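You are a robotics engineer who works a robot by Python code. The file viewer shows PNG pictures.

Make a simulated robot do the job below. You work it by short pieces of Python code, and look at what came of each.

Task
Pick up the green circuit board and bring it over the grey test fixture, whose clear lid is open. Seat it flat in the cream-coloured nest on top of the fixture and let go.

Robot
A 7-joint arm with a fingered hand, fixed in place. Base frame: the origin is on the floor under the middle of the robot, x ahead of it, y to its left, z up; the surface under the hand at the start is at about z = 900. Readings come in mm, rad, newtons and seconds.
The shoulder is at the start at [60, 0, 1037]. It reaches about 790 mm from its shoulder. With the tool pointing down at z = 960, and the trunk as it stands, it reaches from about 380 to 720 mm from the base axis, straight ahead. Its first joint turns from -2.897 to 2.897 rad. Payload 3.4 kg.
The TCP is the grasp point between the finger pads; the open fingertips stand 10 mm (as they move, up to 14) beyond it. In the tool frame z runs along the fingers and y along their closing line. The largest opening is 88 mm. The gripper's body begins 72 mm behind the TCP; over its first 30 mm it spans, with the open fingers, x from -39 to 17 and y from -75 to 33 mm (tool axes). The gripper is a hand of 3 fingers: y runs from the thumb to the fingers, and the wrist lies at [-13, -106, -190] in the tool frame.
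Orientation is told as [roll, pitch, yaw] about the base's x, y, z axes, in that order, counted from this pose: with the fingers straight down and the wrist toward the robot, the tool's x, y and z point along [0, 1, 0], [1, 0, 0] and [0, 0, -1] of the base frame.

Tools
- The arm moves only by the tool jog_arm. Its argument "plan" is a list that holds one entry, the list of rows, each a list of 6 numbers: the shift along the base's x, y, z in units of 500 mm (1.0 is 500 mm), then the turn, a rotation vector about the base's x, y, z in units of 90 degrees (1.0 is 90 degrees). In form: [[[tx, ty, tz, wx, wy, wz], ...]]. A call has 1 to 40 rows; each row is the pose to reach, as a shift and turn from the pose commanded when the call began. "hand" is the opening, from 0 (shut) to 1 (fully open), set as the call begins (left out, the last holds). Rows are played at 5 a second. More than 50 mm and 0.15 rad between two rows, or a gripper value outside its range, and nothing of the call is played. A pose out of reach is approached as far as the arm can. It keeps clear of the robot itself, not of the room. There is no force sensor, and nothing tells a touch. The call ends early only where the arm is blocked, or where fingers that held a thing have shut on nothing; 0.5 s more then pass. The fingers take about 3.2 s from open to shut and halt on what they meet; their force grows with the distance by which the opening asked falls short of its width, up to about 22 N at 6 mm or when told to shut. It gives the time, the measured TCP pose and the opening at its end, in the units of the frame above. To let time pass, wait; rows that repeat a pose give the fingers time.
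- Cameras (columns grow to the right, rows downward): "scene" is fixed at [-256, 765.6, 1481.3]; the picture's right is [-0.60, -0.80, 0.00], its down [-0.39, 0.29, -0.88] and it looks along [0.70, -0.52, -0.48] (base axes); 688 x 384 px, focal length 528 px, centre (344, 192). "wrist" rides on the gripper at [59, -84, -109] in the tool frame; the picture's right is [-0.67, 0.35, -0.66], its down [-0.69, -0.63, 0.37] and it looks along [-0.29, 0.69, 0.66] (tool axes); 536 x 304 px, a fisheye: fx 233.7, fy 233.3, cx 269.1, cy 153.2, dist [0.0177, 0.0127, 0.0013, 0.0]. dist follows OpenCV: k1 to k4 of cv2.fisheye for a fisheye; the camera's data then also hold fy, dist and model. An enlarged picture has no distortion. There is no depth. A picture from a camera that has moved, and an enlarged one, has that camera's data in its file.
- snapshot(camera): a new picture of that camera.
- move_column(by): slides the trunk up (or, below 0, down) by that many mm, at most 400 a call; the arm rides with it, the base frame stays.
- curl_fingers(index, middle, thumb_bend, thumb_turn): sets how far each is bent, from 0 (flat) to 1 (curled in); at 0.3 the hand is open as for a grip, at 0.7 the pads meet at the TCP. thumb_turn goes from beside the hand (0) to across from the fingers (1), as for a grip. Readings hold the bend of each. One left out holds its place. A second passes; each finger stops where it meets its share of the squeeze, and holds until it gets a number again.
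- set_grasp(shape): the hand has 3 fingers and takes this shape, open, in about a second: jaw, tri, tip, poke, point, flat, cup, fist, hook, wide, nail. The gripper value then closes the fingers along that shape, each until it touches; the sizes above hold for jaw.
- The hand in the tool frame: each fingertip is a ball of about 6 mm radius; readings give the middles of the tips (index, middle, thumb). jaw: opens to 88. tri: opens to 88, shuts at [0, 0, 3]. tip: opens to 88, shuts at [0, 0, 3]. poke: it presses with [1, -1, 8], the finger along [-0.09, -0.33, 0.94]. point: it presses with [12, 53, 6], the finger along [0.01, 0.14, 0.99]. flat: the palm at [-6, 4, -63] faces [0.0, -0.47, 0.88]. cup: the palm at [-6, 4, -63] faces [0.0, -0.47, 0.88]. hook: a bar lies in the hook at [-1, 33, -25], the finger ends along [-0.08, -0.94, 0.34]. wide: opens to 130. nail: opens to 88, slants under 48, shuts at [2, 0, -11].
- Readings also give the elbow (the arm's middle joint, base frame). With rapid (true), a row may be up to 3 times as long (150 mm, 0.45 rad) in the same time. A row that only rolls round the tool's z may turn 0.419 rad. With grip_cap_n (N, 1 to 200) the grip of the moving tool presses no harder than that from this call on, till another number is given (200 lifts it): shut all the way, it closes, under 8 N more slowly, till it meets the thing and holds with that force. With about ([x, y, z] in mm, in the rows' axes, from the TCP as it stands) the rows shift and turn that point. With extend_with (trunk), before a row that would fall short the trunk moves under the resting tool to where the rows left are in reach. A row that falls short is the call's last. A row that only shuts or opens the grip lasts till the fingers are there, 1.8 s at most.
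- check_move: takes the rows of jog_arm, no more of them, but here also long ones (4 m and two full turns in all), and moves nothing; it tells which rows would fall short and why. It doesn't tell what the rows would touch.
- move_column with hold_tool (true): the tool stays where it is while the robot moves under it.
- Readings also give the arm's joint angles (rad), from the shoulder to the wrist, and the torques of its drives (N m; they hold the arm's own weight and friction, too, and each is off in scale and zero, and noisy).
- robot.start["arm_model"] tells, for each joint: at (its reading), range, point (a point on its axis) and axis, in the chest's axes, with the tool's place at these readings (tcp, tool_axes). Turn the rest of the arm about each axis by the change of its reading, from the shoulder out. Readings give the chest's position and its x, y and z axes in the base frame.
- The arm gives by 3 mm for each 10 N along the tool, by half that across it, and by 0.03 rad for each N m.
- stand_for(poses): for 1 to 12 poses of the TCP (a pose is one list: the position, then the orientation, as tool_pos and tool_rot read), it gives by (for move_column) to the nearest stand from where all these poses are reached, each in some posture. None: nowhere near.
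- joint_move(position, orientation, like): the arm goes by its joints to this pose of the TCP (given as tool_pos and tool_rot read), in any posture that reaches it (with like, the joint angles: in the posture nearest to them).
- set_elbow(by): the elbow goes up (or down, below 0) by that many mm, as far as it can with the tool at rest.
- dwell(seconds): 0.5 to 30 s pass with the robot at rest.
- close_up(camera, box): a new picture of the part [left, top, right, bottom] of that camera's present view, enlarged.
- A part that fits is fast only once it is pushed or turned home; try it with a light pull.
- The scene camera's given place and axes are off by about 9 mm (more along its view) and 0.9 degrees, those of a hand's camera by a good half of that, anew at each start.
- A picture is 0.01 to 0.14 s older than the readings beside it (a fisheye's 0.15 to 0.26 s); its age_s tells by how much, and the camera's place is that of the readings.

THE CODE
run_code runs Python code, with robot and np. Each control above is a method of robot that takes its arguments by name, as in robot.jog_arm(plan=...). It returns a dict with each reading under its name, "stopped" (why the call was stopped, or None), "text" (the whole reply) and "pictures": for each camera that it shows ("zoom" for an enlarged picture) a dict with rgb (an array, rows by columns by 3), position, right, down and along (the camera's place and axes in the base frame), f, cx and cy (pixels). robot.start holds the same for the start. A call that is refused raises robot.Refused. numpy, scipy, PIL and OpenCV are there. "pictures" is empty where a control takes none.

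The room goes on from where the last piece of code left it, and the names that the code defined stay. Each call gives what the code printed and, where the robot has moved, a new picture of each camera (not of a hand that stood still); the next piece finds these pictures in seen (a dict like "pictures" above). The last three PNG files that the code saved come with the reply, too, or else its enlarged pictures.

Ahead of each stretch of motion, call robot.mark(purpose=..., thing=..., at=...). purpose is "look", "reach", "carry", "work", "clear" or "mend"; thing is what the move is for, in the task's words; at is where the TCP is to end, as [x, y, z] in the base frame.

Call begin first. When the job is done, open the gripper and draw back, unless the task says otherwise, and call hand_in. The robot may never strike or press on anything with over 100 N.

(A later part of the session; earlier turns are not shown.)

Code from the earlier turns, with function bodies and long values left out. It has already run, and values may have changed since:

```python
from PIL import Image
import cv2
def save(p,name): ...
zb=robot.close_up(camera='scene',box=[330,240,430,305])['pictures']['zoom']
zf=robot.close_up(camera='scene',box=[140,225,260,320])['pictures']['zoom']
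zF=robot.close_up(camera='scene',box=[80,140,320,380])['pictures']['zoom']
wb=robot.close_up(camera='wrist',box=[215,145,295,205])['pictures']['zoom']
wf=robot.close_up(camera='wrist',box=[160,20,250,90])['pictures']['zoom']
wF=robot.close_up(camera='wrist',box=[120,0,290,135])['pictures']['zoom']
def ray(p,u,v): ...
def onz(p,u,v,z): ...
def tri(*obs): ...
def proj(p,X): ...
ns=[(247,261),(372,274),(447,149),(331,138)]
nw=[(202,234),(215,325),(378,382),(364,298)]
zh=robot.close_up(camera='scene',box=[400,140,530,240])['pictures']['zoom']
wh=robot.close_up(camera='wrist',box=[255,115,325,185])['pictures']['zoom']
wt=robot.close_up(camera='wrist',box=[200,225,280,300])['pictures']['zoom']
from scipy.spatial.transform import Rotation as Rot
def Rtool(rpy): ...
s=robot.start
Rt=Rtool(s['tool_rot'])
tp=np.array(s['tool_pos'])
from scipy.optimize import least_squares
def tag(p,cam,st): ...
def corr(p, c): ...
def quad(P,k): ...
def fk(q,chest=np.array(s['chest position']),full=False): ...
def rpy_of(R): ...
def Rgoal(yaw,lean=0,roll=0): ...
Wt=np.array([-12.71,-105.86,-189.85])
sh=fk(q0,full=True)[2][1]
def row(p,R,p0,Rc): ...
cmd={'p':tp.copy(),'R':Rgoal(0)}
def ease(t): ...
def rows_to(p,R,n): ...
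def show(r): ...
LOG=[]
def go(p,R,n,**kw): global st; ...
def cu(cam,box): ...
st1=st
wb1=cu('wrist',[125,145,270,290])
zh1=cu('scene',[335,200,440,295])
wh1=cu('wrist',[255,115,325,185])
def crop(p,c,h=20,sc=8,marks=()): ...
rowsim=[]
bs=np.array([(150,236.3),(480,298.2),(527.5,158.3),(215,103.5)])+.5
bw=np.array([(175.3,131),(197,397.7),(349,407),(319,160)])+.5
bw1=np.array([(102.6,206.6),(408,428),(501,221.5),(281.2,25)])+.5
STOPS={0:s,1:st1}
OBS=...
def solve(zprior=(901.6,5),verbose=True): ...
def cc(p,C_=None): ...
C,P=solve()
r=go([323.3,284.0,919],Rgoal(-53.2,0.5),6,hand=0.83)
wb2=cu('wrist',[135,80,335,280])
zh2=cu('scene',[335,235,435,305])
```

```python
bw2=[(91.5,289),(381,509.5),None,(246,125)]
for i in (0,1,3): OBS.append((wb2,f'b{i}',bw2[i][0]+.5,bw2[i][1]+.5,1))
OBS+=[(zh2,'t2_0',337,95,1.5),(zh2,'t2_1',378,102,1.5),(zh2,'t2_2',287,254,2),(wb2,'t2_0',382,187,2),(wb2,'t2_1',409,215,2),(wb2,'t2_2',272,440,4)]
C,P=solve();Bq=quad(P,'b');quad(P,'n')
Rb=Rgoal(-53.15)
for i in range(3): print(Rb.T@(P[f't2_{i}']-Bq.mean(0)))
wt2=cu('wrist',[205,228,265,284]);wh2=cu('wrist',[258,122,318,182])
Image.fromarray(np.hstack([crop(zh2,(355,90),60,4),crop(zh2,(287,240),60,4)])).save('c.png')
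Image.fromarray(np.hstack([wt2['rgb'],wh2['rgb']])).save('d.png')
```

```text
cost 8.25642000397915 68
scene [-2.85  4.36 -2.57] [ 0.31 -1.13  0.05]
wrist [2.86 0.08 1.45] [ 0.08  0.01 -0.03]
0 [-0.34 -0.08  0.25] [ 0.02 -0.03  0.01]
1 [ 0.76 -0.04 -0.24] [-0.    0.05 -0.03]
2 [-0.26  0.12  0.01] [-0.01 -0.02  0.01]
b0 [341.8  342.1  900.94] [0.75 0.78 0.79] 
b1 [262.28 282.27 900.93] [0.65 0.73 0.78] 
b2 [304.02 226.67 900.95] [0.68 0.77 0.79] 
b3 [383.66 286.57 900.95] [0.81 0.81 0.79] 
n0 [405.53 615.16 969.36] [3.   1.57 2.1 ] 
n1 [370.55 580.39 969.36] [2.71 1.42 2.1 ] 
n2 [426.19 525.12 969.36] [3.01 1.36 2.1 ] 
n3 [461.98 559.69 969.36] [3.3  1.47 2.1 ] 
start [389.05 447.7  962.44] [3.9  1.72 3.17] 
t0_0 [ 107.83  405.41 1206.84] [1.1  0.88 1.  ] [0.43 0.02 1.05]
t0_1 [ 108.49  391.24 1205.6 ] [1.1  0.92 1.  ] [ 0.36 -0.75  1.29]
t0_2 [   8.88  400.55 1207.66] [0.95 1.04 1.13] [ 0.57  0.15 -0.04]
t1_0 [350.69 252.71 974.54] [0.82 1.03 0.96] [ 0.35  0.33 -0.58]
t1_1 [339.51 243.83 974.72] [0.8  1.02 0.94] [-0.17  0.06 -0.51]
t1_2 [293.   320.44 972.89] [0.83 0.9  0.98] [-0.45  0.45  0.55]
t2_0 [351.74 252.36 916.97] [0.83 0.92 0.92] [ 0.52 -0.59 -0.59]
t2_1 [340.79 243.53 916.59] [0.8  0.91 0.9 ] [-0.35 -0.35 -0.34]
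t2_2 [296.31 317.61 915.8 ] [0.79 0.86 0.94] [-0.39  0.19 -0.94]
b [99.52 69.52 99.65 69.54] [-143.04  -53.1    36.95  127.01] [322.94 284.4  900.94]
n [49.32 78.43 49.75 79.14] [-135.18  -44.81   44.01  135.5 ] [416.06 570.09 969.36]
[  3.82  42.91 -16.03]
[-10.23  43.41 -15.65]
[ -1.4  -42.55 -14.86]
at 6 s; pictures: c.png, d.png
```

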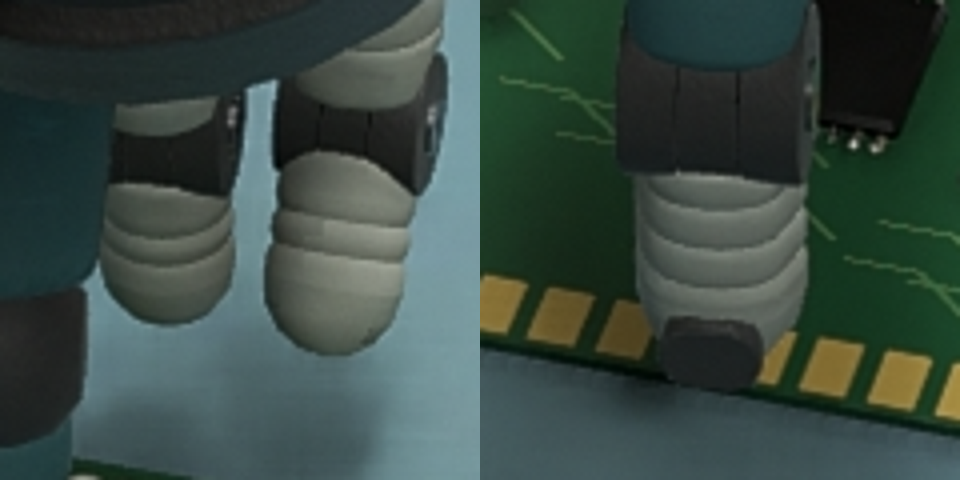

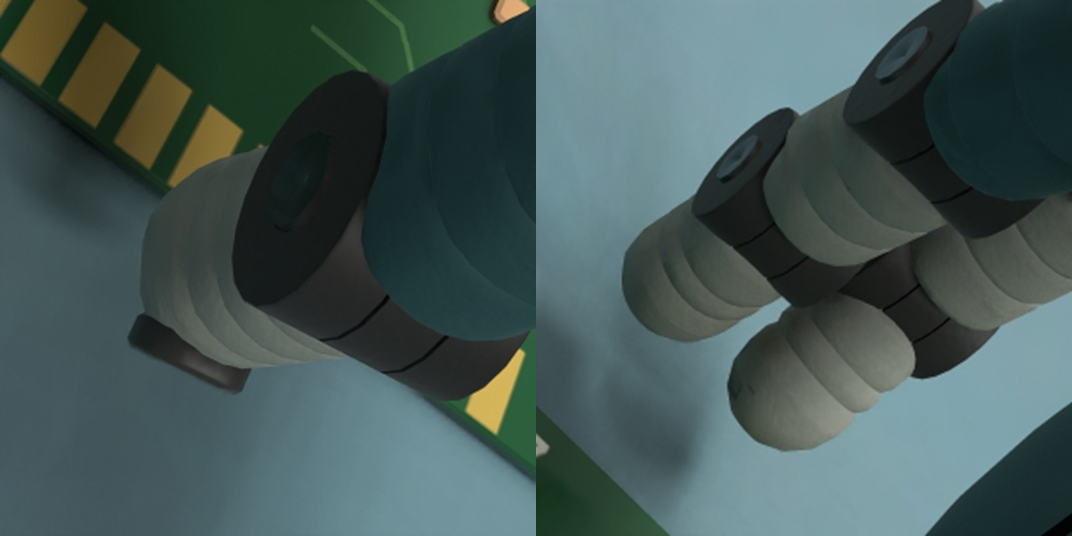

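```python
r=go([323.5,284.4,906.0],Rgoal(-53.2,0.0),4)
def hold(n,**kw):
    global st
    r=robot.jog_arm(plan=[[[0]*6]*n],**kw);st=r;LOG.append((cmd['p'].copy(),cmd['R'],r));show(r);return r
def looks(k):
    global wbk,zhk,wtk,whk
    STOPS_ALL[k]=st
    wbk=cu('wrist',[135,80,335,280]);zhk=cu('scene',[335,235,435,305]);wtk=cu('wrist',[205,228,265,284]);whk=cu('wrist',[250,122,310,182])
    for p in (wbk,zhk,wtk,whk): p['stop']=k
    PICS[k]=(wbk,zhk,wtk,whk)
    print('tcp by cam',wbk['position']-wbk['Rt']@[59,-84,-109])
    Image.fromarray(np.hstack([wtk['rgb'],whk['rgb']])).save(f'd{k}.png')
STOPS_ALL={};PICS={}
looks(3)
r=hold(4,hand=0,grip_cap_n=10)
looks(4)
save(zhk,'z4.png')
```

```text
stopped None
time 7.2
tool_pos [322.5, 285.1, 909.3]
tool_rot [-0.002, -0.008, -0.926]
gripper_width 73.0
bend [0.37, 0.37, 0.37, 0.98]
fingertips [[4.7, 41.7, 2.8], [-8.8, 42.9, 3.4], [-0.2, -42.6, 2.5]]
joint angles [-1.206, 0.433, -0.14, 1.791, -0.555, 1.271, 2.26]
joint torques [-0.1, -7.82, 0.85, -3.02, 0.33, 0.0, 0.0]
chest position [-1.6, 1.1, 1036.8]
tips base [[351.3, 254.6, 906.8], [341.3, 245.5, 906.3], [296.7, 319.0, 906.5]]
tcp by cam [324.08 283.38 908.89]
stopped None
time 9.8
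tool_pos [322.5, 283.5, 909.5]
tool_rot [0.0, -0.002, -0.927]
gripper_width 55.5
bend [0.46, 0.43, 0.45, 0.99]
fingertips [[4.6, 33.1, 2.6], [-8.8, 35.8, 2.9], [-0.1, -32.9, 3.1]]
joint angles [-1.204, 0.429, -0.14, 1.792, -0.552, 1.269, 2.257]
joint torques [-0.73, -6.27, 0.98, -3.03, 0.16, -0.34, -0.04]
chest position [-1.7, 0.9, 1036.7]
tips base [[346.1, 259.8, 907.0], [337.0, 249.6, 906.7], [302.7, 309.7, 906.3]]
tcp by cam [323.26 283.73 908.97]
at 10 s; pictures: scene, wrist, d3.png, d4.png, z4.png
```

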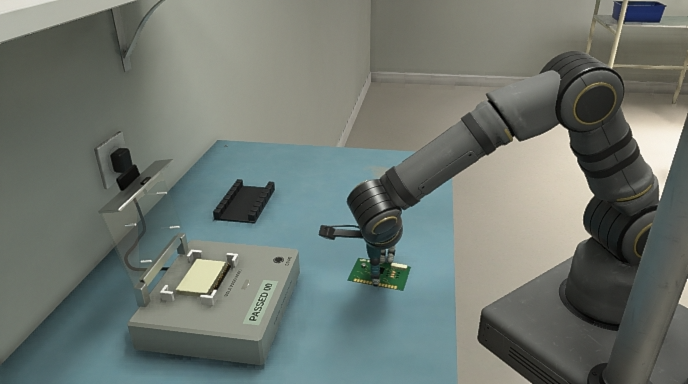

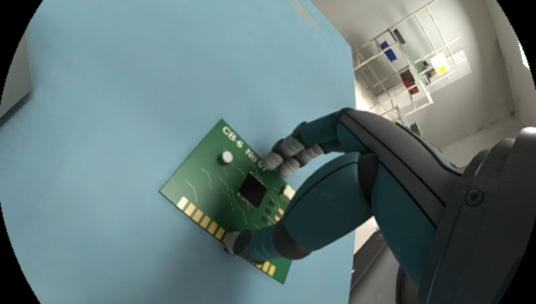

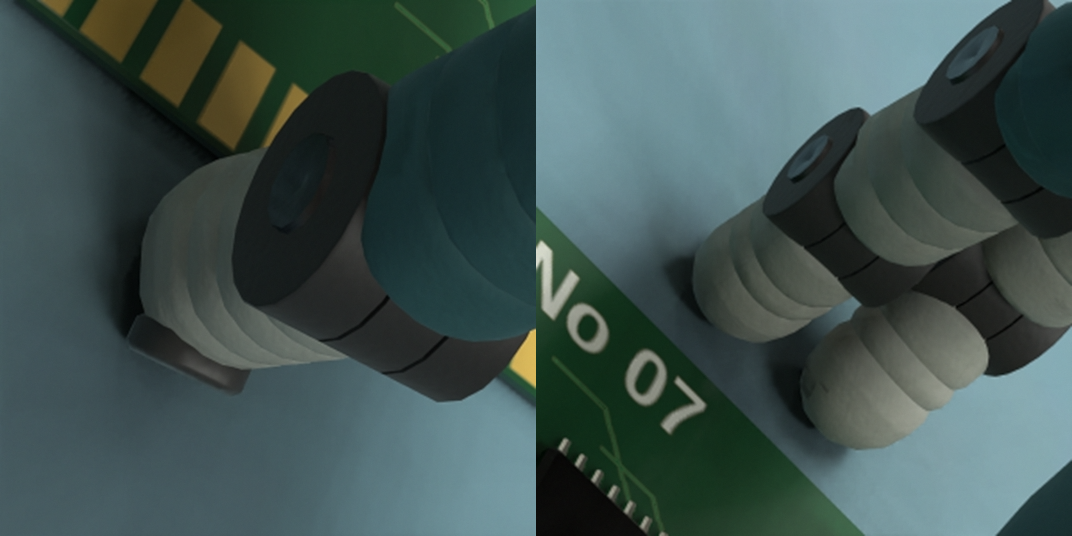

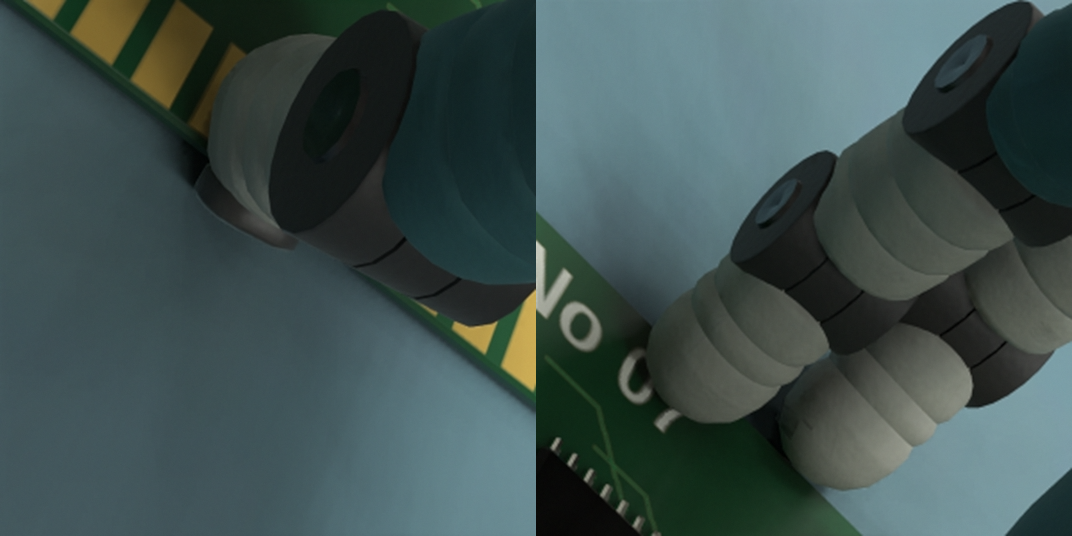

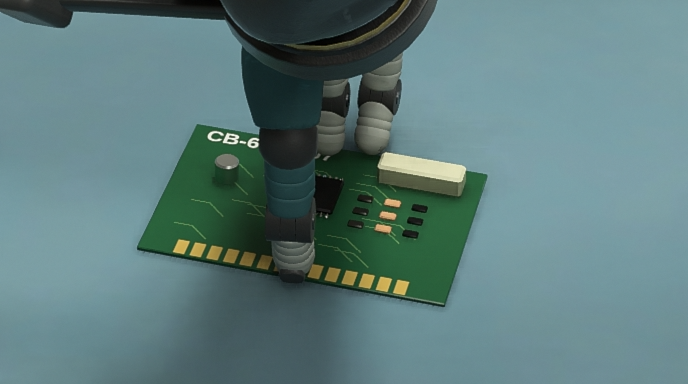

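```python
a=cu('scene',[360,245,405,290]);print(a['f'],a['rgb'].shape)
b=cu('wrist',[212,225,252,265]);c=cu('wrist',[255,142,300,187]);print(b['f'],c['f'])
for p in (a,b,c): p['stop']=4
def bright(im,g=0.6): return (255*(im/255.)**g).astype(np.uint8)
Image.fromarray(bright(np.hstack([b['rgb'],c['rgb']]))).save('d.png')
Image.fromarray(bright(a['rgb'][:,150:540])).resize((1170,1152),Image.BICUBIC).save('c.png')
bc=Bq.mean(0)
wt3,wt4=PICS[3][2],PICS[4][2]
for p,uv in ((wt3,(129,342)),(wt3,(238,394)),(wt4,(195,192)),(wt4,(290,249))):
    print(Rb.T@(onz(cc(p),*uv,899.4)-bc))
for p,uv in ((wt3,(130,88)),(wt3,(520,380)),(wt4,(130,85)),(wt4,(520,388))):
    print('edge',Rb.T@(onz(cc(p),*uv,901)-bc))
Image.fromarray(np.hstack([PICS[3][0]['rgb'],PICS[4][0]['rgb']])).save('e.png')
```

```text
4501.5 (384, 688, 3)
1999.5 1999.5
[  0.25 -47.76   1.54]
[ -9.06 -46.37   1.54]
[  0.6  -38.03   1.54]
[ -8.38 -37.13   1.54]
edge [ 10.07 -35.15  -0.06]
edge [-30.21 -34.28  -0.06]
edge [  9.71 -35.55  -0.06]
edge [-30.97 -35.43  -0.06]
at 10 s; pictures: d.png, c.png, e.png
```

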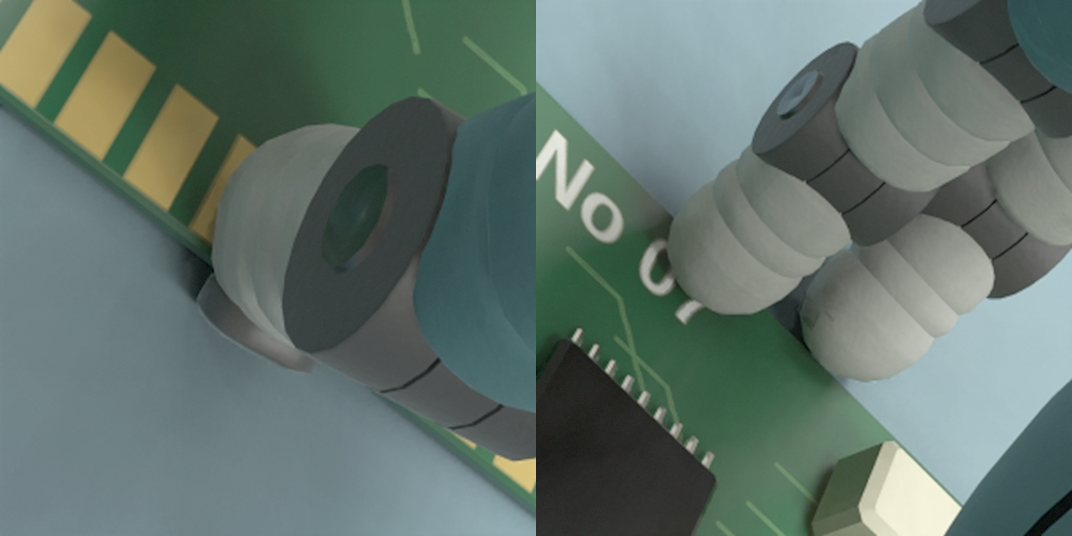

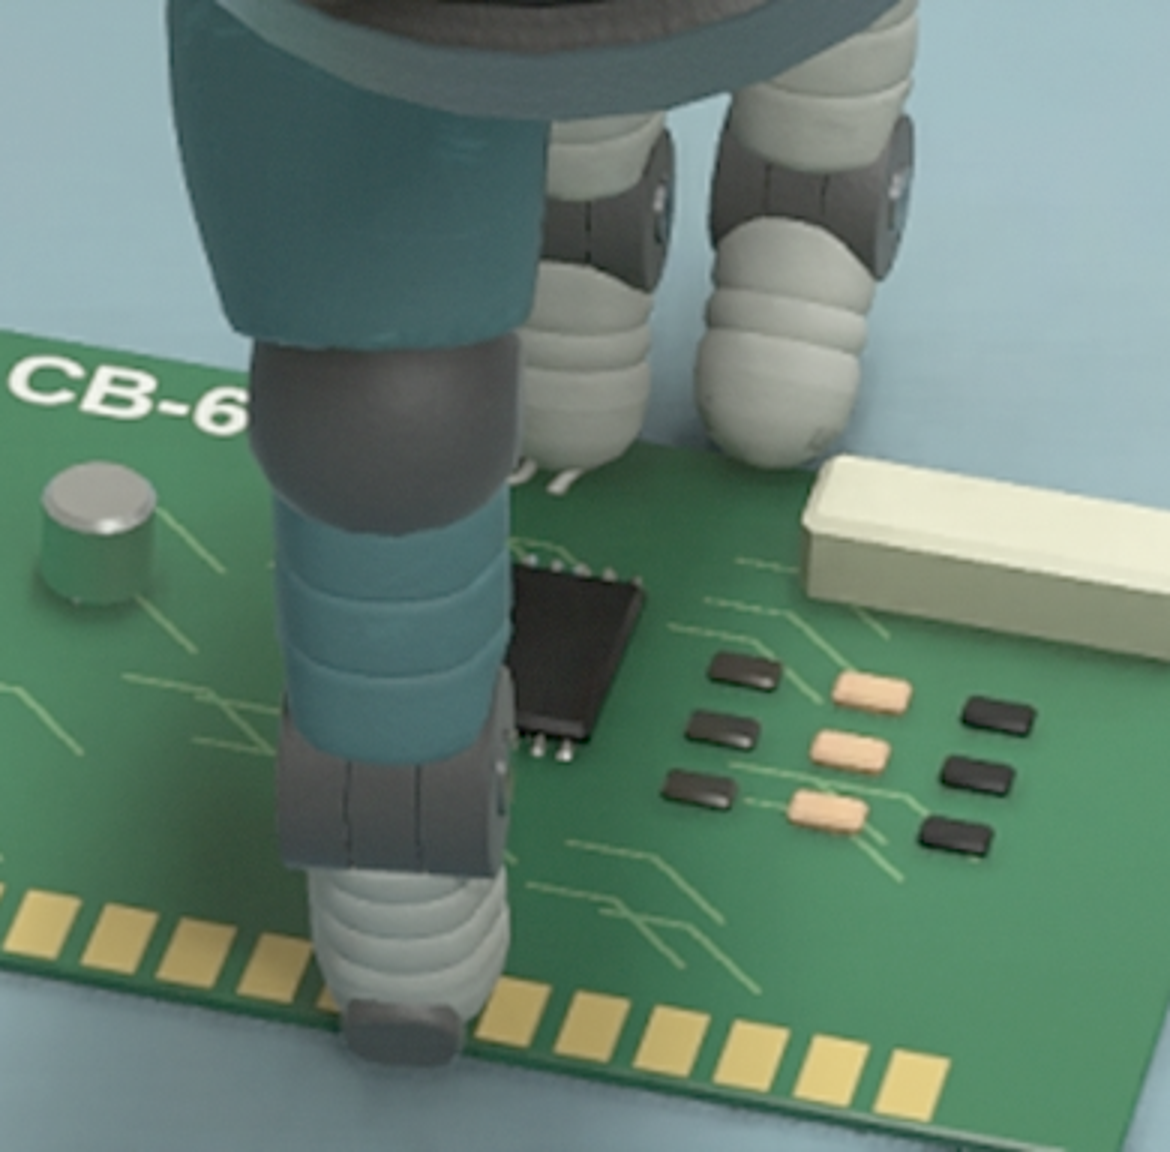

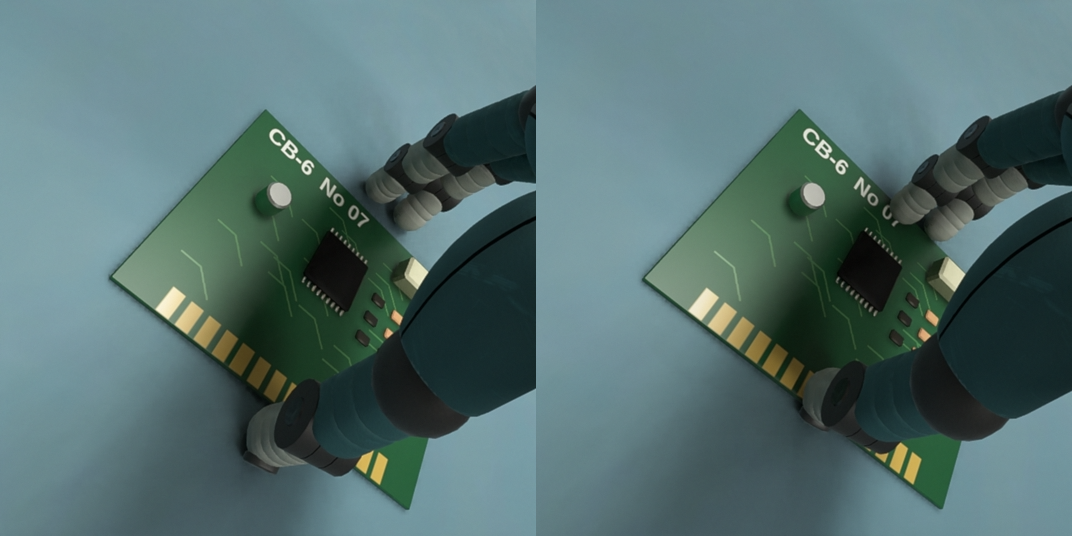

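```python
robot.mark(purpose='carry',thing='green circuit board',at=[416,570,979])
r=go([323.5,284.4,921.0],Rgoal(-53.2,0.0),5)
looks(5)
Image.fromarray(np.hstack([PICS[4][0]['rgb'],PICS[5][0]['rgb']])).save('e.png')
save(zhk,'z5.png')
```

```text
stopped None
time 11.1
tool_pos [323.8, 283.2, 922.0]
tool_rot [-0.004, -0.001, -0.926]
gripper_width 55.0
bend [0.46, 0.43, 0.45, 1.0]
fingertips [[5.7, 31.3, 4.0], [-9.0, 34.7, 2.8], [-1.1, -32.6, 3.0]]
joint angles [-1.201, 0.407, -0.14, 1.782, -0.548, 1.295, 2.236]
joint torques [-0.41, -9.85, 0.22, -4.8, -0.44, 0.43, 0.03]
chest position [-1.3, 1.2, 1036.6]
tips base [[347.2, 261.6, 918.0], [337.5, 250.0, 919.3], [303.3, 308.6, 919.0]]
tcp by cam [324.85 283.76 920.62]
at 11 s; pictures: scene, wrist, d5.png, e.png, z5.png
```

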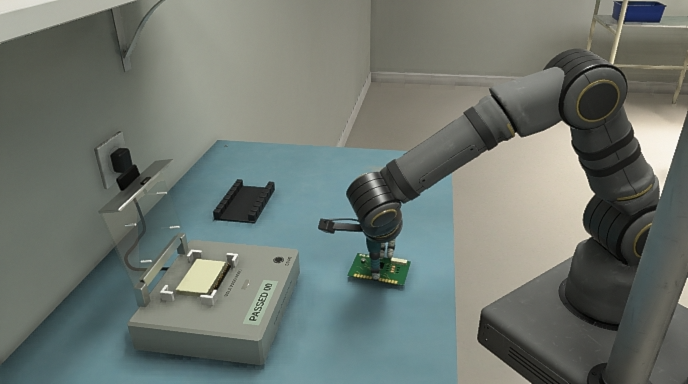

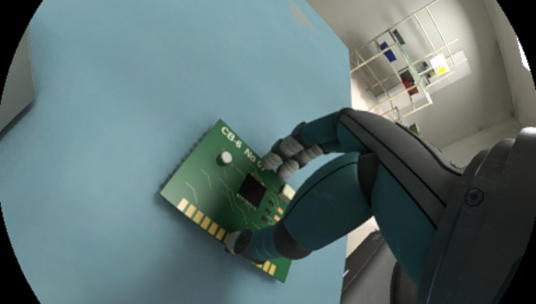

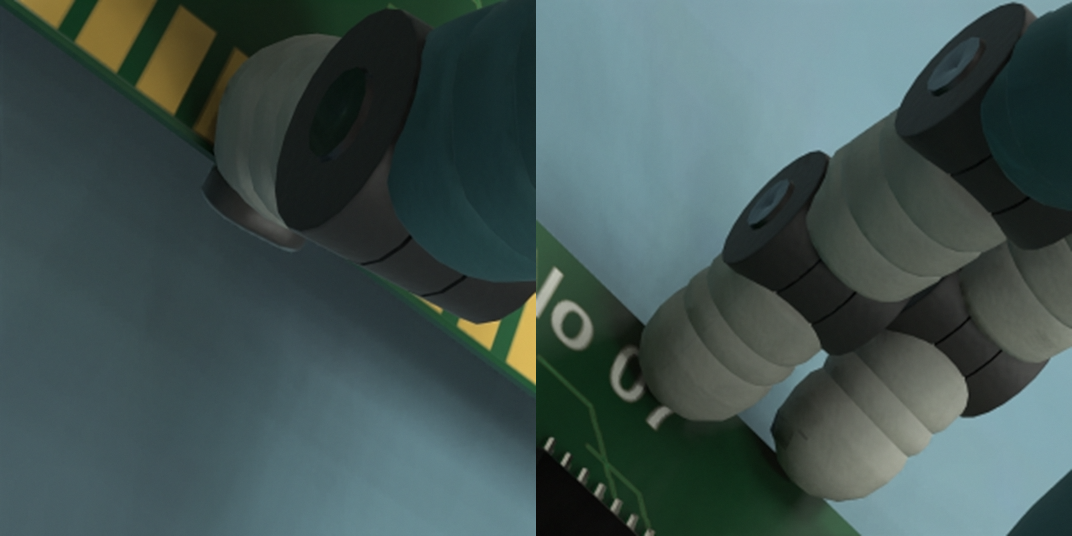

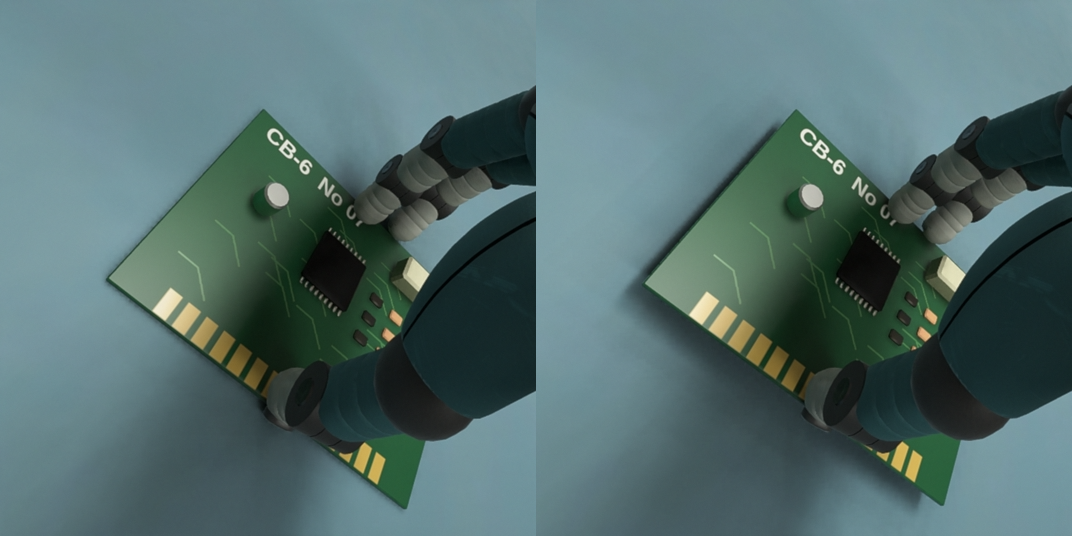

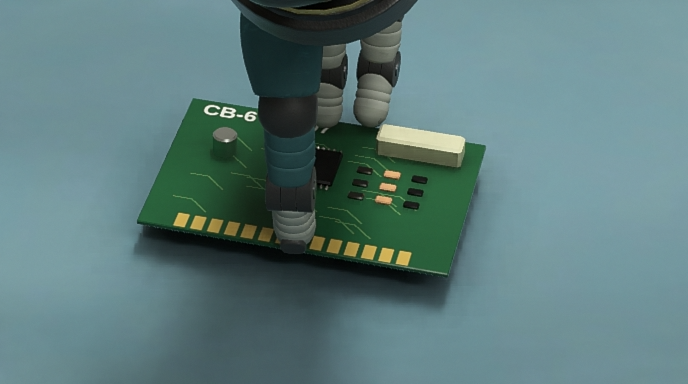

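```python
zg=cu('scene',[152,242,245,312]);zg['stop']=5;print(zg['f'])
im=Image.fromarray(zg['rgb'][:,80:610]).resize((530*3,384*3),Image.BICUBIC);im.save('g1.png')
im=Image.fromarray(wf['rgb'][160:450,130:440]).resize((310*4,290*4),Image.BICUBIC);im.save('g2.png')
z5=PICS[5][1];w5=PICS[5][0]
cz=[(138,221),(447,273),(485,145),(192,98)];cw=[(109,283),(408,504),(260,110)]
Image.fromarray(np.vstack([np.hstack([crop(z5,q,16,8,[q]) for q in cz]),np.hstack([crop(w5,q,16,8,[q]) for q in cw+[cw[0]]])])).save('c.png')
```

```text
2893.8
at 11 s; pictures: g1.png, g2.png, c.png
```

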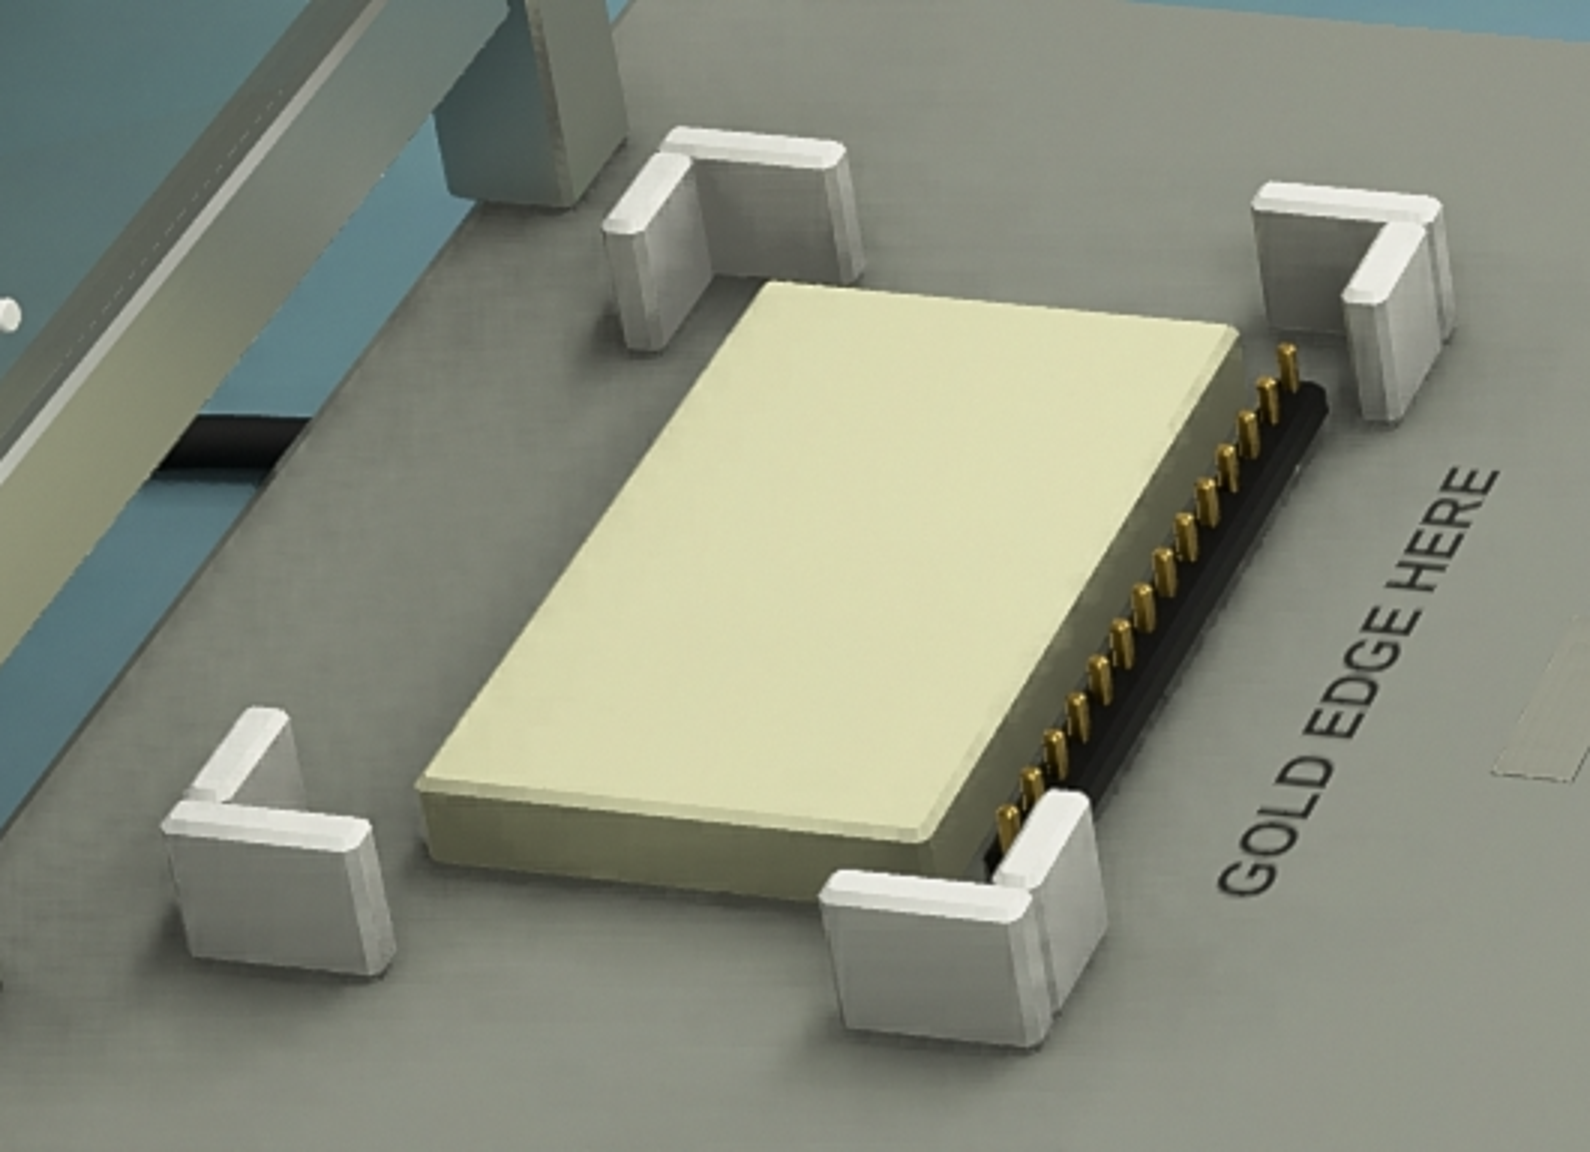

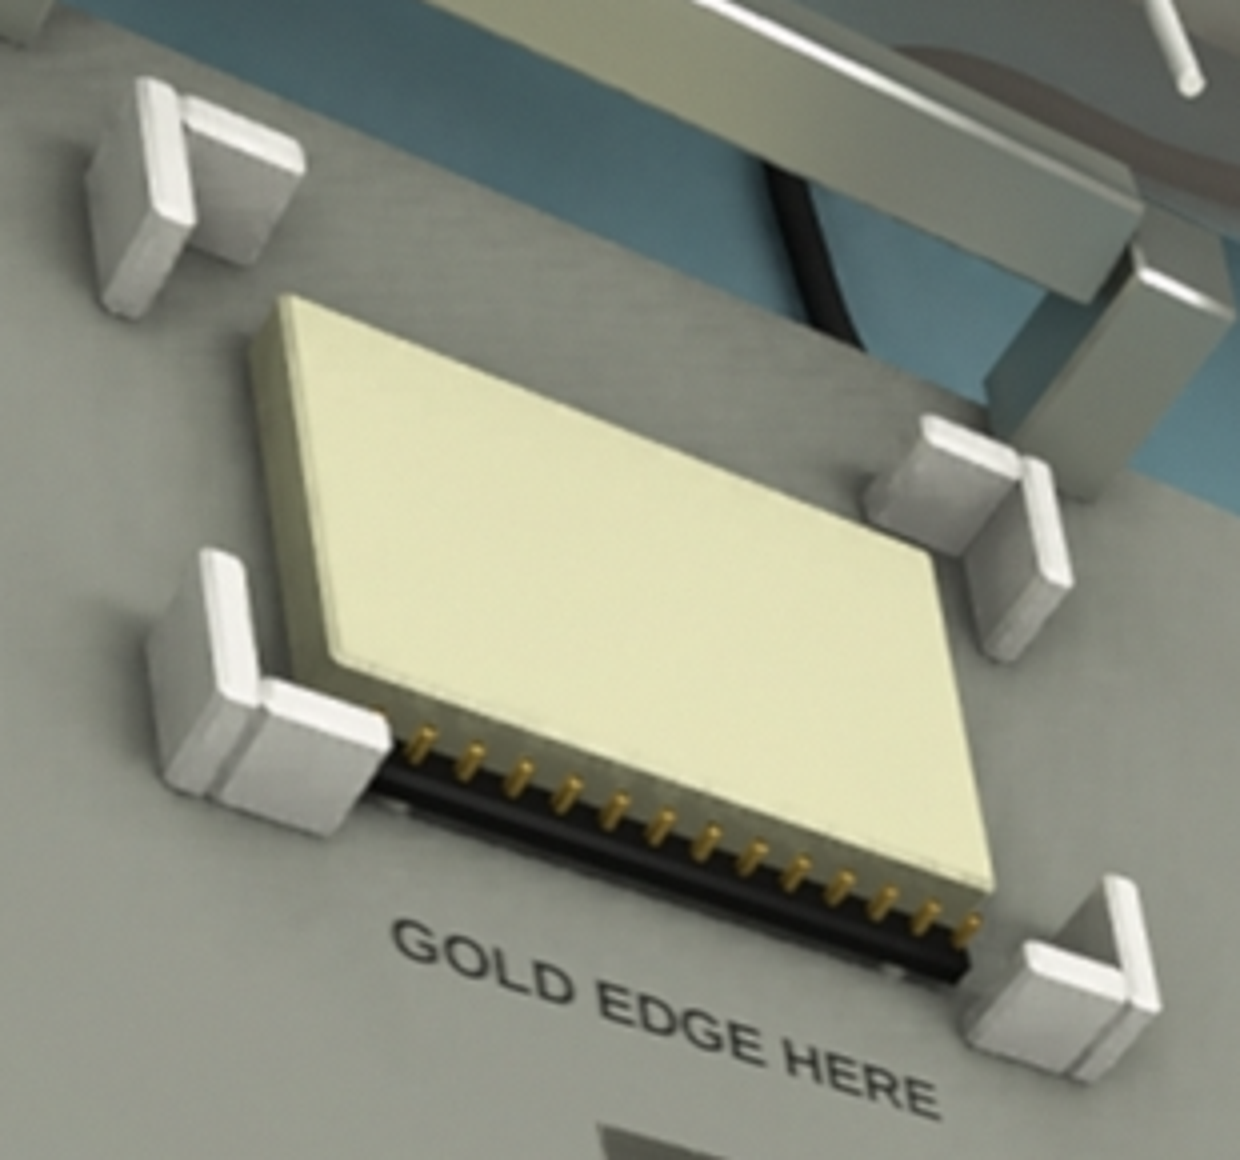

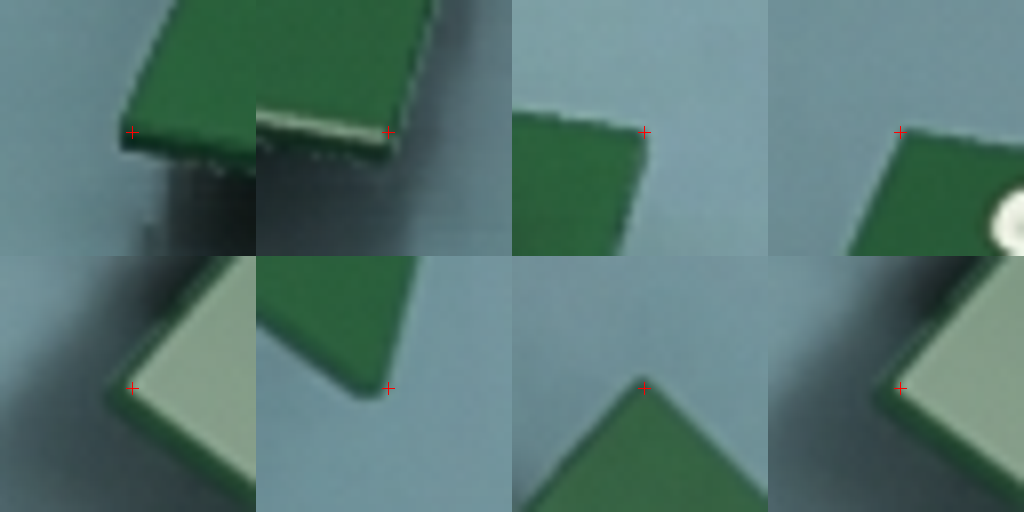

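```python
gs=[(180,810),(362,826),(207,790),(267,710), (1022,896),(832,878),(1017,876),(1068,792), (1433,204),(1264,189),(1406,224),(1367,289), (673,134),(838,148),(672,155),(624,220)]
gw=[(154,83),(175,215),(188,106),(298,150), (240,697),(222,553),(268,690),(383,728), (1146,1003),(1120,880),(1120,982),(1032,952), (1035,461),(1058,580),(1016,463),(928,425)]
gs=np.array(gs)/3+[80,0];gw=np.array(gw)/4+[130,160]
for i in range(16): OBS+=[(zg,f'g{i:02d}',*gs[i],1.5),(wf,f'g{i:02d}',*gw[i],1.2)]
cz=np.array([(136.6,220),(447.6,274.2),(485.3,144.7),(192.2,97.4)])+.5;cw={0:(108.4,282.6),1:(407.4,504),3:(259.8,108.3)}
STOPS[5]=STOPS_ALL[5]
for i in range(4): OBS.append((z5,f'h{i}',*cz[i],1))
for i in cw: OBS.append((w5,f'h{i}',cw[i][0]+.5,cw[i][1]+.5,1))
OBS=[o for o in OBS if o[1]!='h2']
C,P=solve(verbose=False);Bq=quad(P,'b');Nq=quad(P,'n')
for k in C: print(k,C[k][:3],np.degrees(C[k][3:]))
G=np.array([P[f'g{i:02d}'] for i in range(16)]);gc=G.mean(0);print(gc)
ax=(G[:8].mean(0)-G[8:].mean(0));ay=(G[[0,1,2,3,12,13,14,15]].mean(0)-G[4:12].mean(0));print(np.degrees(np.arctan2(ax[1],ax[0]))-90,np.degrees(np.arctan2(ay[1],ay[0])))
Rn=Rgoal(44.8);print((G-gc)@Rn);print((Nq-gc)@Rn)
BM=np.array([[50,-35,0],[-50,-35,0],[-50,35,0],[50,35,0.]])*[.997,.994,1]
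def fitboard(obs,p0,R0_):
    def f(x):
        R=R0_@Rot.from_rotvec(x[3:]).as_matrix()
        return np.concatenate([proj(cc(p),p0+R0_@x[:3]+R@BM[i])-uv for p,i,uv in obs])
    so=least_squares(f,np.zeros(6),x_scale='jac');print('board in frame',so.x[:3],np.degrees(so.x[3:]),'res',np.abs(so.fun).max());return so.x
ob=[(z5,i,cz[i]) for i in range(4)]+[(w5,i,np.array(cw[i])+.5) for i in cw]
xb=fitboard(ob,cmd['p'],cmd['R'])
# lid corners / hinge
for nm,a_,b_ in (('lid top L',(158,114),(293,1)),('lid top R',(275,32),(474,147)),('peg LL',(242,194),(282,177)),('peg LR',(287,139),(379,227)),('peg UL',(218,135),(315,100)),('peg UR',(266,85),(416,164))):
    X,e=tri((cc(zF),*a_),(cc(wF),*b_));print(nm,X,(X-gc)@Rn,e)
```

```text
b [99.49 69.5  99.62 69.53] [-143.06  -53.1    36.93  127.01] [323.   284.42 900.92]
n [49.29 78.38 49.73 79.09] [-135.17  -44.81   44.02  135.5 ] [415.95 570.   969.46]
scene [-2.51  4.26 -1.89] [ 0.3  -1.15  0.02]
wrist [2.98 0.08 1.5 ] [0.09 0.   0.01]
0 [-0.38 -0.07  0.21] [ 0.02 -0.03  0.02]
1 [ 0.67 -0.01 -0.23] [-0.    0.04 -0.03]
2 [-0.36  0.13  0.01] [-0.01 -0.03  0.01]
5 [ 0.23 -0.05  0.04] [0.   0.02 0.01]
[414.86 570.16 976.36]
44.81396872352829 44.69794179765943
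[[ 53.94  39.6   -0.28]
 [ 53.26  22.39   0.05]
 [ 50.26  38.95   0.27]
 [ 38.62  38.88   0.12]
 [ 53.27 -40.33  -0.  ]
 [ 53.31 -22.36   0.04]
 [ 50.45 -38.6   -0.01]
 [ 38.58 -38.62  -0.05]
 [-53.53 -40.21  -0.08]
 [-53.43 -22.57  -0.05]
 [-50.17 -38.54   0.01]
 [-37.98 -39.09  -0.74]
 [-53.35  40.06  -0.12]
 [-53.86  22.64   0.3 ]
 [-50.94  39.23   0.66]
 [-38.43  38.58  -0.11]]
[[ 38.5   24.94   6.9 ]
 [ 38.48 -24.35   6.9 ]
 [-39.9  -23.82   6.9 ]
 [-40.58  25.91   6.91]]
board in frame [0.14 0.36 9.38] [ 0.13  0.37 -1.73] res 0.39376320043317037
lid top L [ 427.05  687.39 1121.13] [  74.6    91.26 -144.77] [0.9, 0.9]
lid top R [ 516.29  555.35 1126.37] [ -81.98   61.54 -150.01] [0.37, 0.37]
peg LL [ 417.91  638.27 1024.53] [ 46.18  50.16 -48.16] [0.04, 0.04]
peg LR [ 483.93  571.75 1024.55] [-47.54  50.14 -48.18] [0.26, 0.26]
peg UL [ 424.52  645.58 1087.13] [  46.71   60.   -110.77] [0.06, 0.06]
peg UR [ 492.69  579.63 1086.05] [ -48.12   61.91 -109.68] [0.45, 0.45]
at 11 s; pictures: none, as the robot has not moved
```

```python
for nm,a_,b_ in (('bar topfront L',(117,223),(173,95)),('bar topfront R',(258,48),(415,212)),('bar lowfront L',(131,246),(165,126)),('bar lowfront R',(267,70),(402,235))):
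    X,e=tri((cc(zf),*a_),(cc(wf),*b_));print(nm,(X-gc)@Rn,e)
for nm,a_,b_,c_ in (('DIP',(178,150),(204,175),(233,203)),('PIP',(200,97),(329,113),(418,66))):
    X,e=tri((cc(zh),*a_),(cc(wh),*b_));xt=(X-tp)@Rt
    o,d=ray(cc(PICS[5][3]),*c_);o=(o-cmd['p'])@cmd['R'];d=d@cmd['R'];print(nm,xt,e,'now',o+d*(xt[0]-o[0])/d[0])
# fixture outline
for nm,a_,b_ in (('FL',(418,320),(189,391)),('FR',(478,175),(424,438)),('BL',(205,294),(175,191))):
    X,e=tri((cc(zF),*a_),(cc(wF),*b_));print(nm,X,(X-gc)@Rn,e)
for lean in (0,1,2):
    print(lean,[round(float(np.linalg.norm(np.array([414.6,570,z])+Rgoal(43,lean)@Wt-sh-[0,0,80])),1) for z in (980,995,1005)])
```

```text
bar topfront L [ 59.03  60.35 -23.  ] [0.61, 0.61]
bar topfront R [-57.85  60.83 -22.49] [0.94, 0.94]
bar lowfront L [ 57.27  58.07 -10.48] [0.17, 0.17]
bar lowfront R [-58.53  58.97 -10.18] [0.12, 0.12]
DIP [ 10.88  46.29 -10.65] [0.37, 0.37] now [10.88 40.82 -5.24]
PIP [ 13.04  37.43 -31.49] [0.0, 0.0] now [ 13.04  40.76 -27.98]
FL [245.32 555.9  959.32] [ 109.35 -130.34   17.05] [0.43, 0.43]
FR [393.14 406.32 963.78] [-100.95 -130.85   12.58] [0.16, 0.16]
BL [388.32 693.35 956.27] [106.12  67.97  20.09] [0.05, 0.05]
0 [568.6, 570.2, 571.5]
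1 [565.3, 566.9, 568.2]
2 [562.0, 563.6, 564.8]
at 11 s; pictures: none, as the robot has not moved
```

```python
S0=tag(dict(s['pictures']['scene']),'scene',s);W0=tag(dict(s['pictures']['wrist']),'wrist',s);W0['stop']=0
X,e=tri((cc(S0),127,70),(cc(W0),423,28));print('bracket bottom',X,(X-gc)@Rn,e)
yw=((X-gc)@Rn)[1]
def ony(p,u,v,y):
    o,d=ray(cc(p),u,v);o2=(o-gc)@Rn;d2=d@Rn;t=(y-o2[1])/d2[1];return o+t*d
T=ony(S0,114,8,yw);print('bracket highest seen',T)
print('shelf edge',[(onz(cc(S0),*q,T[2])-gc)@Rn for q in ((0,42),(130,2))])
if T[2]>1300:
    r=robot.move_column(by=79);st=r;print(r['text']);cmd['p']=cmd['p']+[0,0,79]
```

```text
bracket bottom [ 164.26  541.89 1347.77] [ 156.52 -197.73 -371.41] [129.54, 129.54]
bracket highest seen [  -5.2   712.54 1439.94]
shelf edge [array([ 461.8 , -195.54, -463.58]), array([ 381.18, -196.34, -463.58])]
time: 12.6
tool_pos: [322.8, 285.4, 975.6]
tool_rot: [-0.004, -0.001, -0.926]
gripper_width: 28.4
shape: jaw
bend: [0.69, 0.54, 0.6, 1.0]
fingertips: [[5.5, 10.8, 0.7], [-8.5, 23.4, 2.1], [1.6, -12.4, 1.1]]
joint angles: [-1.236, 0.403, -0.18, 1.78, -0.534, 1.297, 2.222]
joint torques: [-1.19, -8.9, 0.16, -4.44, -0.36, 0.09, 0.13]
elbow: [108.4, 126.6, 1316.4]
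trunk travel left (down, up): [-557.0, 33.0]
chest position: [-1.5, 2.2, 1088.8]
chest axes: [[1.0, 0.0, 0.0004], [0.0, 1.0, -0.0015], [-0.0004, 0.0015, 1.0]]
stopped: the held thing left the tool; the commanded pose is now the measured one
at 13 s; pictures: scene, wrist
```

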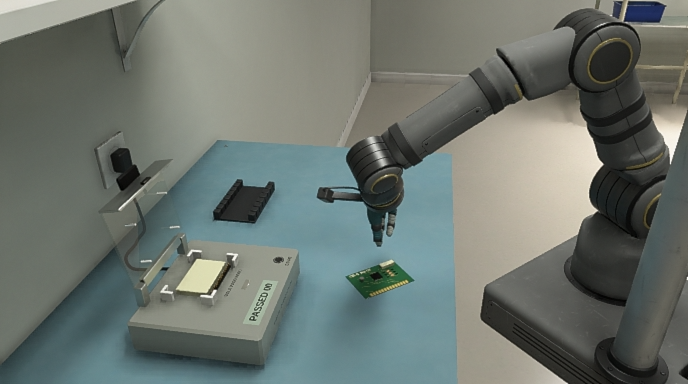

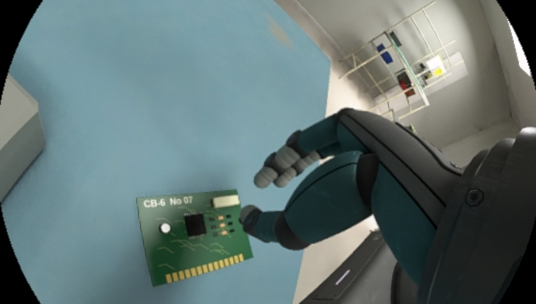

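```python
STOPS_ALL[6]=st;STOPS[6]=st
w6=cu('wrist',[125,165,265,300]);z6=cu('scene',[330,245,430,310]);zz6=cu('scene',[350,195,420,260])
for p in (w6,z6,zz6): p['stop']=6
print(w6['position']-w6['Rt']@[59,-84,-109],fk(np.array(st['joint angles']),np.array(st['chest position']))[0])
```

```text
[324.85 283.76 976.72] [323.57 283.39 977.05]
at 14 s; pictures: 092_zoom.png, 093_zoom.png, 094_zoom.png
```

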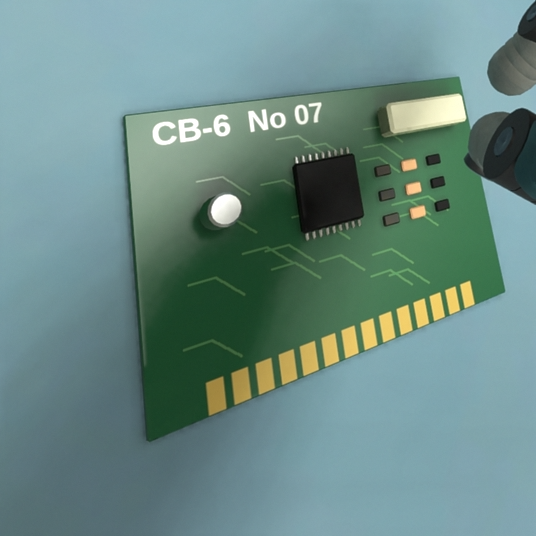

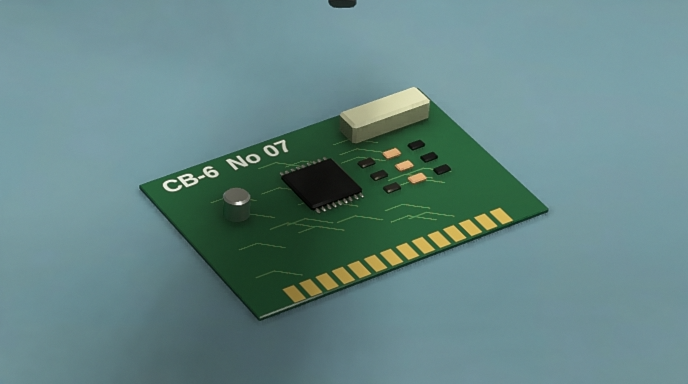

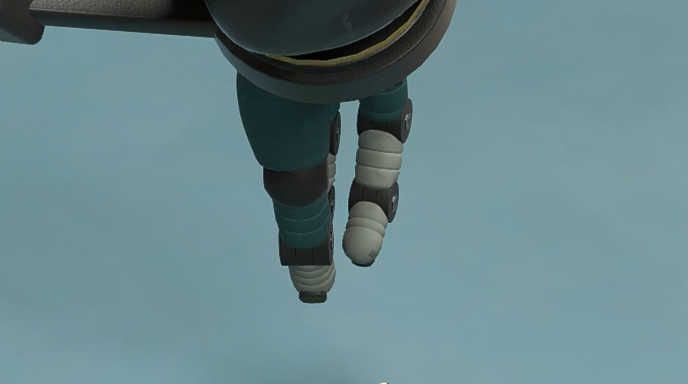

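```python
cz6=np.array([(259.5,318),(548,209),(423,88),(139,186)])+.5;cw6=np.array([(148,440),(505,291),(457.5,76.5),(125,114.5)])+.5
ob=[(z6,i,cz6[i]) for i in (0,1,3)]+[(w6,i,cw6[i]) for i in range(4)]
for p,c in ((z6,cz6),(w6,cw6)):
    Q={f'b{i}':onz(cc(p),*c[i],900.95) for i in range(4)};quad(Q,'b')
Q6=quad(Q,'b');bc6=Q6.mean(0)
x6=fitboard(ob,bc6,Rgoal(-14))
Rb6=Rgoal(-14-np.degrees(x6[5]))
for nm,a_,b_ in (('conn top near-left',(353,126),(391,124)),('conn top near-right',(430,98),(466,113)),('conn top far-left',(340,112),(386,102)),('conn far right',(417,87),(460,93)),('chip',(280,175),(294,163)),('chip2',(361,190),(363,217)),('cap',(236,196),(225,209))):
    X,e=tri((cc(z6),*a_),(cc(w6),*b_));print(nm,(X-bc6)@Rb6,e)
```

```text
b [ 99.24  68.6  101.07  69.26] [-96.64  -7.82  82.98 173.71] [311.28 293.12 900.95]
b [99.88 69.78 99.1  69.7 ] [-96.68  -6.13  83.36 173.22] [312.36 293.14 900.95]
b [99.88 69.78 99.1  69.7 ] [-96.68  -6.13  83.36 173.22] [312.36 293.14 900.95]
board in frame [-0.28 -0.02  0.65] [ 0.11 -0.05 -7.37] res 1.28752312852248
conn top near-left [-17.72  22.03  -4.88] [0.03, 0.03]
conn top near-right [-45.43  21.59  -5.56] [0.06, 0.06]
conn top far-left [-16.95  28.59  -6.04] [0.25, 0.25]
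conn far right [-45.04  28.42  -5.42] [0.22, 0.22]
chip [11.57 16.31 -1.31] [0.08, 0.08]
chip2 [-5.55 -1.91 -1.46] [0.13, 0.13]
cap [31.95  8.01 -6.84] [0.05, 0.05]
at 14 s; pictures: none, as the robot has not moved
```

```python
robot.mark(purpose='mend',thing='green circuit board',at=[312.3,293,900])
r=robot.set_grasp(shape='nail');st=r;print(r['text'])
up=r['trunk travel left (down, up)'][1]
r=robot.move_column(by=float(up-1),hold_tool=True);st=r;print(r['text'])
w=cu('wrist',[200,100,330,290]);pc=w['position']-w['Rt']@[59,-84,-109];print(pc)
cmd['p']=(pc+np.array(r['tool_pos']))/2-[0,0,.5];cmd['R']=Rgoal(-53.1)
r=go([312.3,293,925],Rgoal(-6.6,0),10,hand=0.76)
STOPS_ALL[7]=st
z7=cu('scene',[335,228,430,303]);w7=cu('wrist',[135,80,335,280])
for p in (z7,w7): p['stop']=7
print(w7['position']-w7['Rt']@[59,-84,-109])
```

```text
time: 14.4
tool_pos: [323.5, 282.2, 977.7]
tool_rot: [-0.002, -0.001, -0.926]
gripper_width: 76.4
shape: nail
bend: [0.33, 0.92, 0.35, 0.98]
fingertips: [[0.7, 47.4, 2.6], [-7.4, -4.6, -37.1], [-0.2, -47.6, 1.6]]
joint angles: [-1.237, 0.394, -0.182, 1.775, -0.532, 1.307, 2.215]
joint torques: [-0.69, -9.33, 0.31, -4.48, -0.42, 0.3, 0.05]
elbow: [110.0, 121.5, 1311.4]
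trunk travel left (down, up): [-557.0, 33.0]
chest position: [-1.3, 1.7, 1083.9]
chest axes: [[1.0, 0.0, 0.0006], [0.0, 1.0, -0.0012], [-0.0006, 0.0012, 1.0]]
time: 15.7
tool_pos: [322.1, 283.6, 975.6]
tool_rot: [-0.004, -0.001, -0.926]
gripper_width: 80.8
shape: nail
bend: [0.32, 0.93, 0.3, 0.97]
fingertips: [[1.7, 49.4, 1.8], [-6.6, -2.8, -40.5], [-0.7, -50.4, 1.3]]
joint angles: [-1.23, 0.452, -0.175, 1.801, -0.538, 1.237, 2.26]
joint torques: [-0.61, -9.64, 0.23, -4.13, -0.41, 0.24, 0.09]
elbow: [113.9, 133.1, 1332.7]
trunk travel left (down, up): [-589.0, 1.0]
chest position: [-1.1, 0.6, 1113.8]
chest axes: [[1.0, 0.0, 0.0006], [0.0, 1.0, -0.0012], [-0.0006, 0.0012, 1.0]]
[324.15 283.06 976.02]
stopped None
time 18.3
tool_pos [312.3, 293.4, 927.4]
tool_rot [-0.003, 0.003, -0.117]
gripper_width 66.3
bend [0.41, 0.93, 0.38, 1.0]
fingertips [[-0.3, 38.7, -0.6], [-8.1, -2.7, -39.0], [0.4, -39.0, -0.6]]
joint angles [-1.257, 0.337, -0.164, 2.183, -1.014, 0.654, 2.061]
joint torques [-0.34, -8.58, 0.16, -3.71, -0.35, 0.18, 0.01]
chest position [-1.2, 0.5, 1113.6]
tips base [[350.7, 288.6, 927.9], [308.8, 285.8, 966.4], [273.6, 298.4, 928.1]]
[313.88 293.71 926.43]
at 18 s; pictures: scene, wrist, 097_zoom.png, 099_zoom.png, 100_zoom.png
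```

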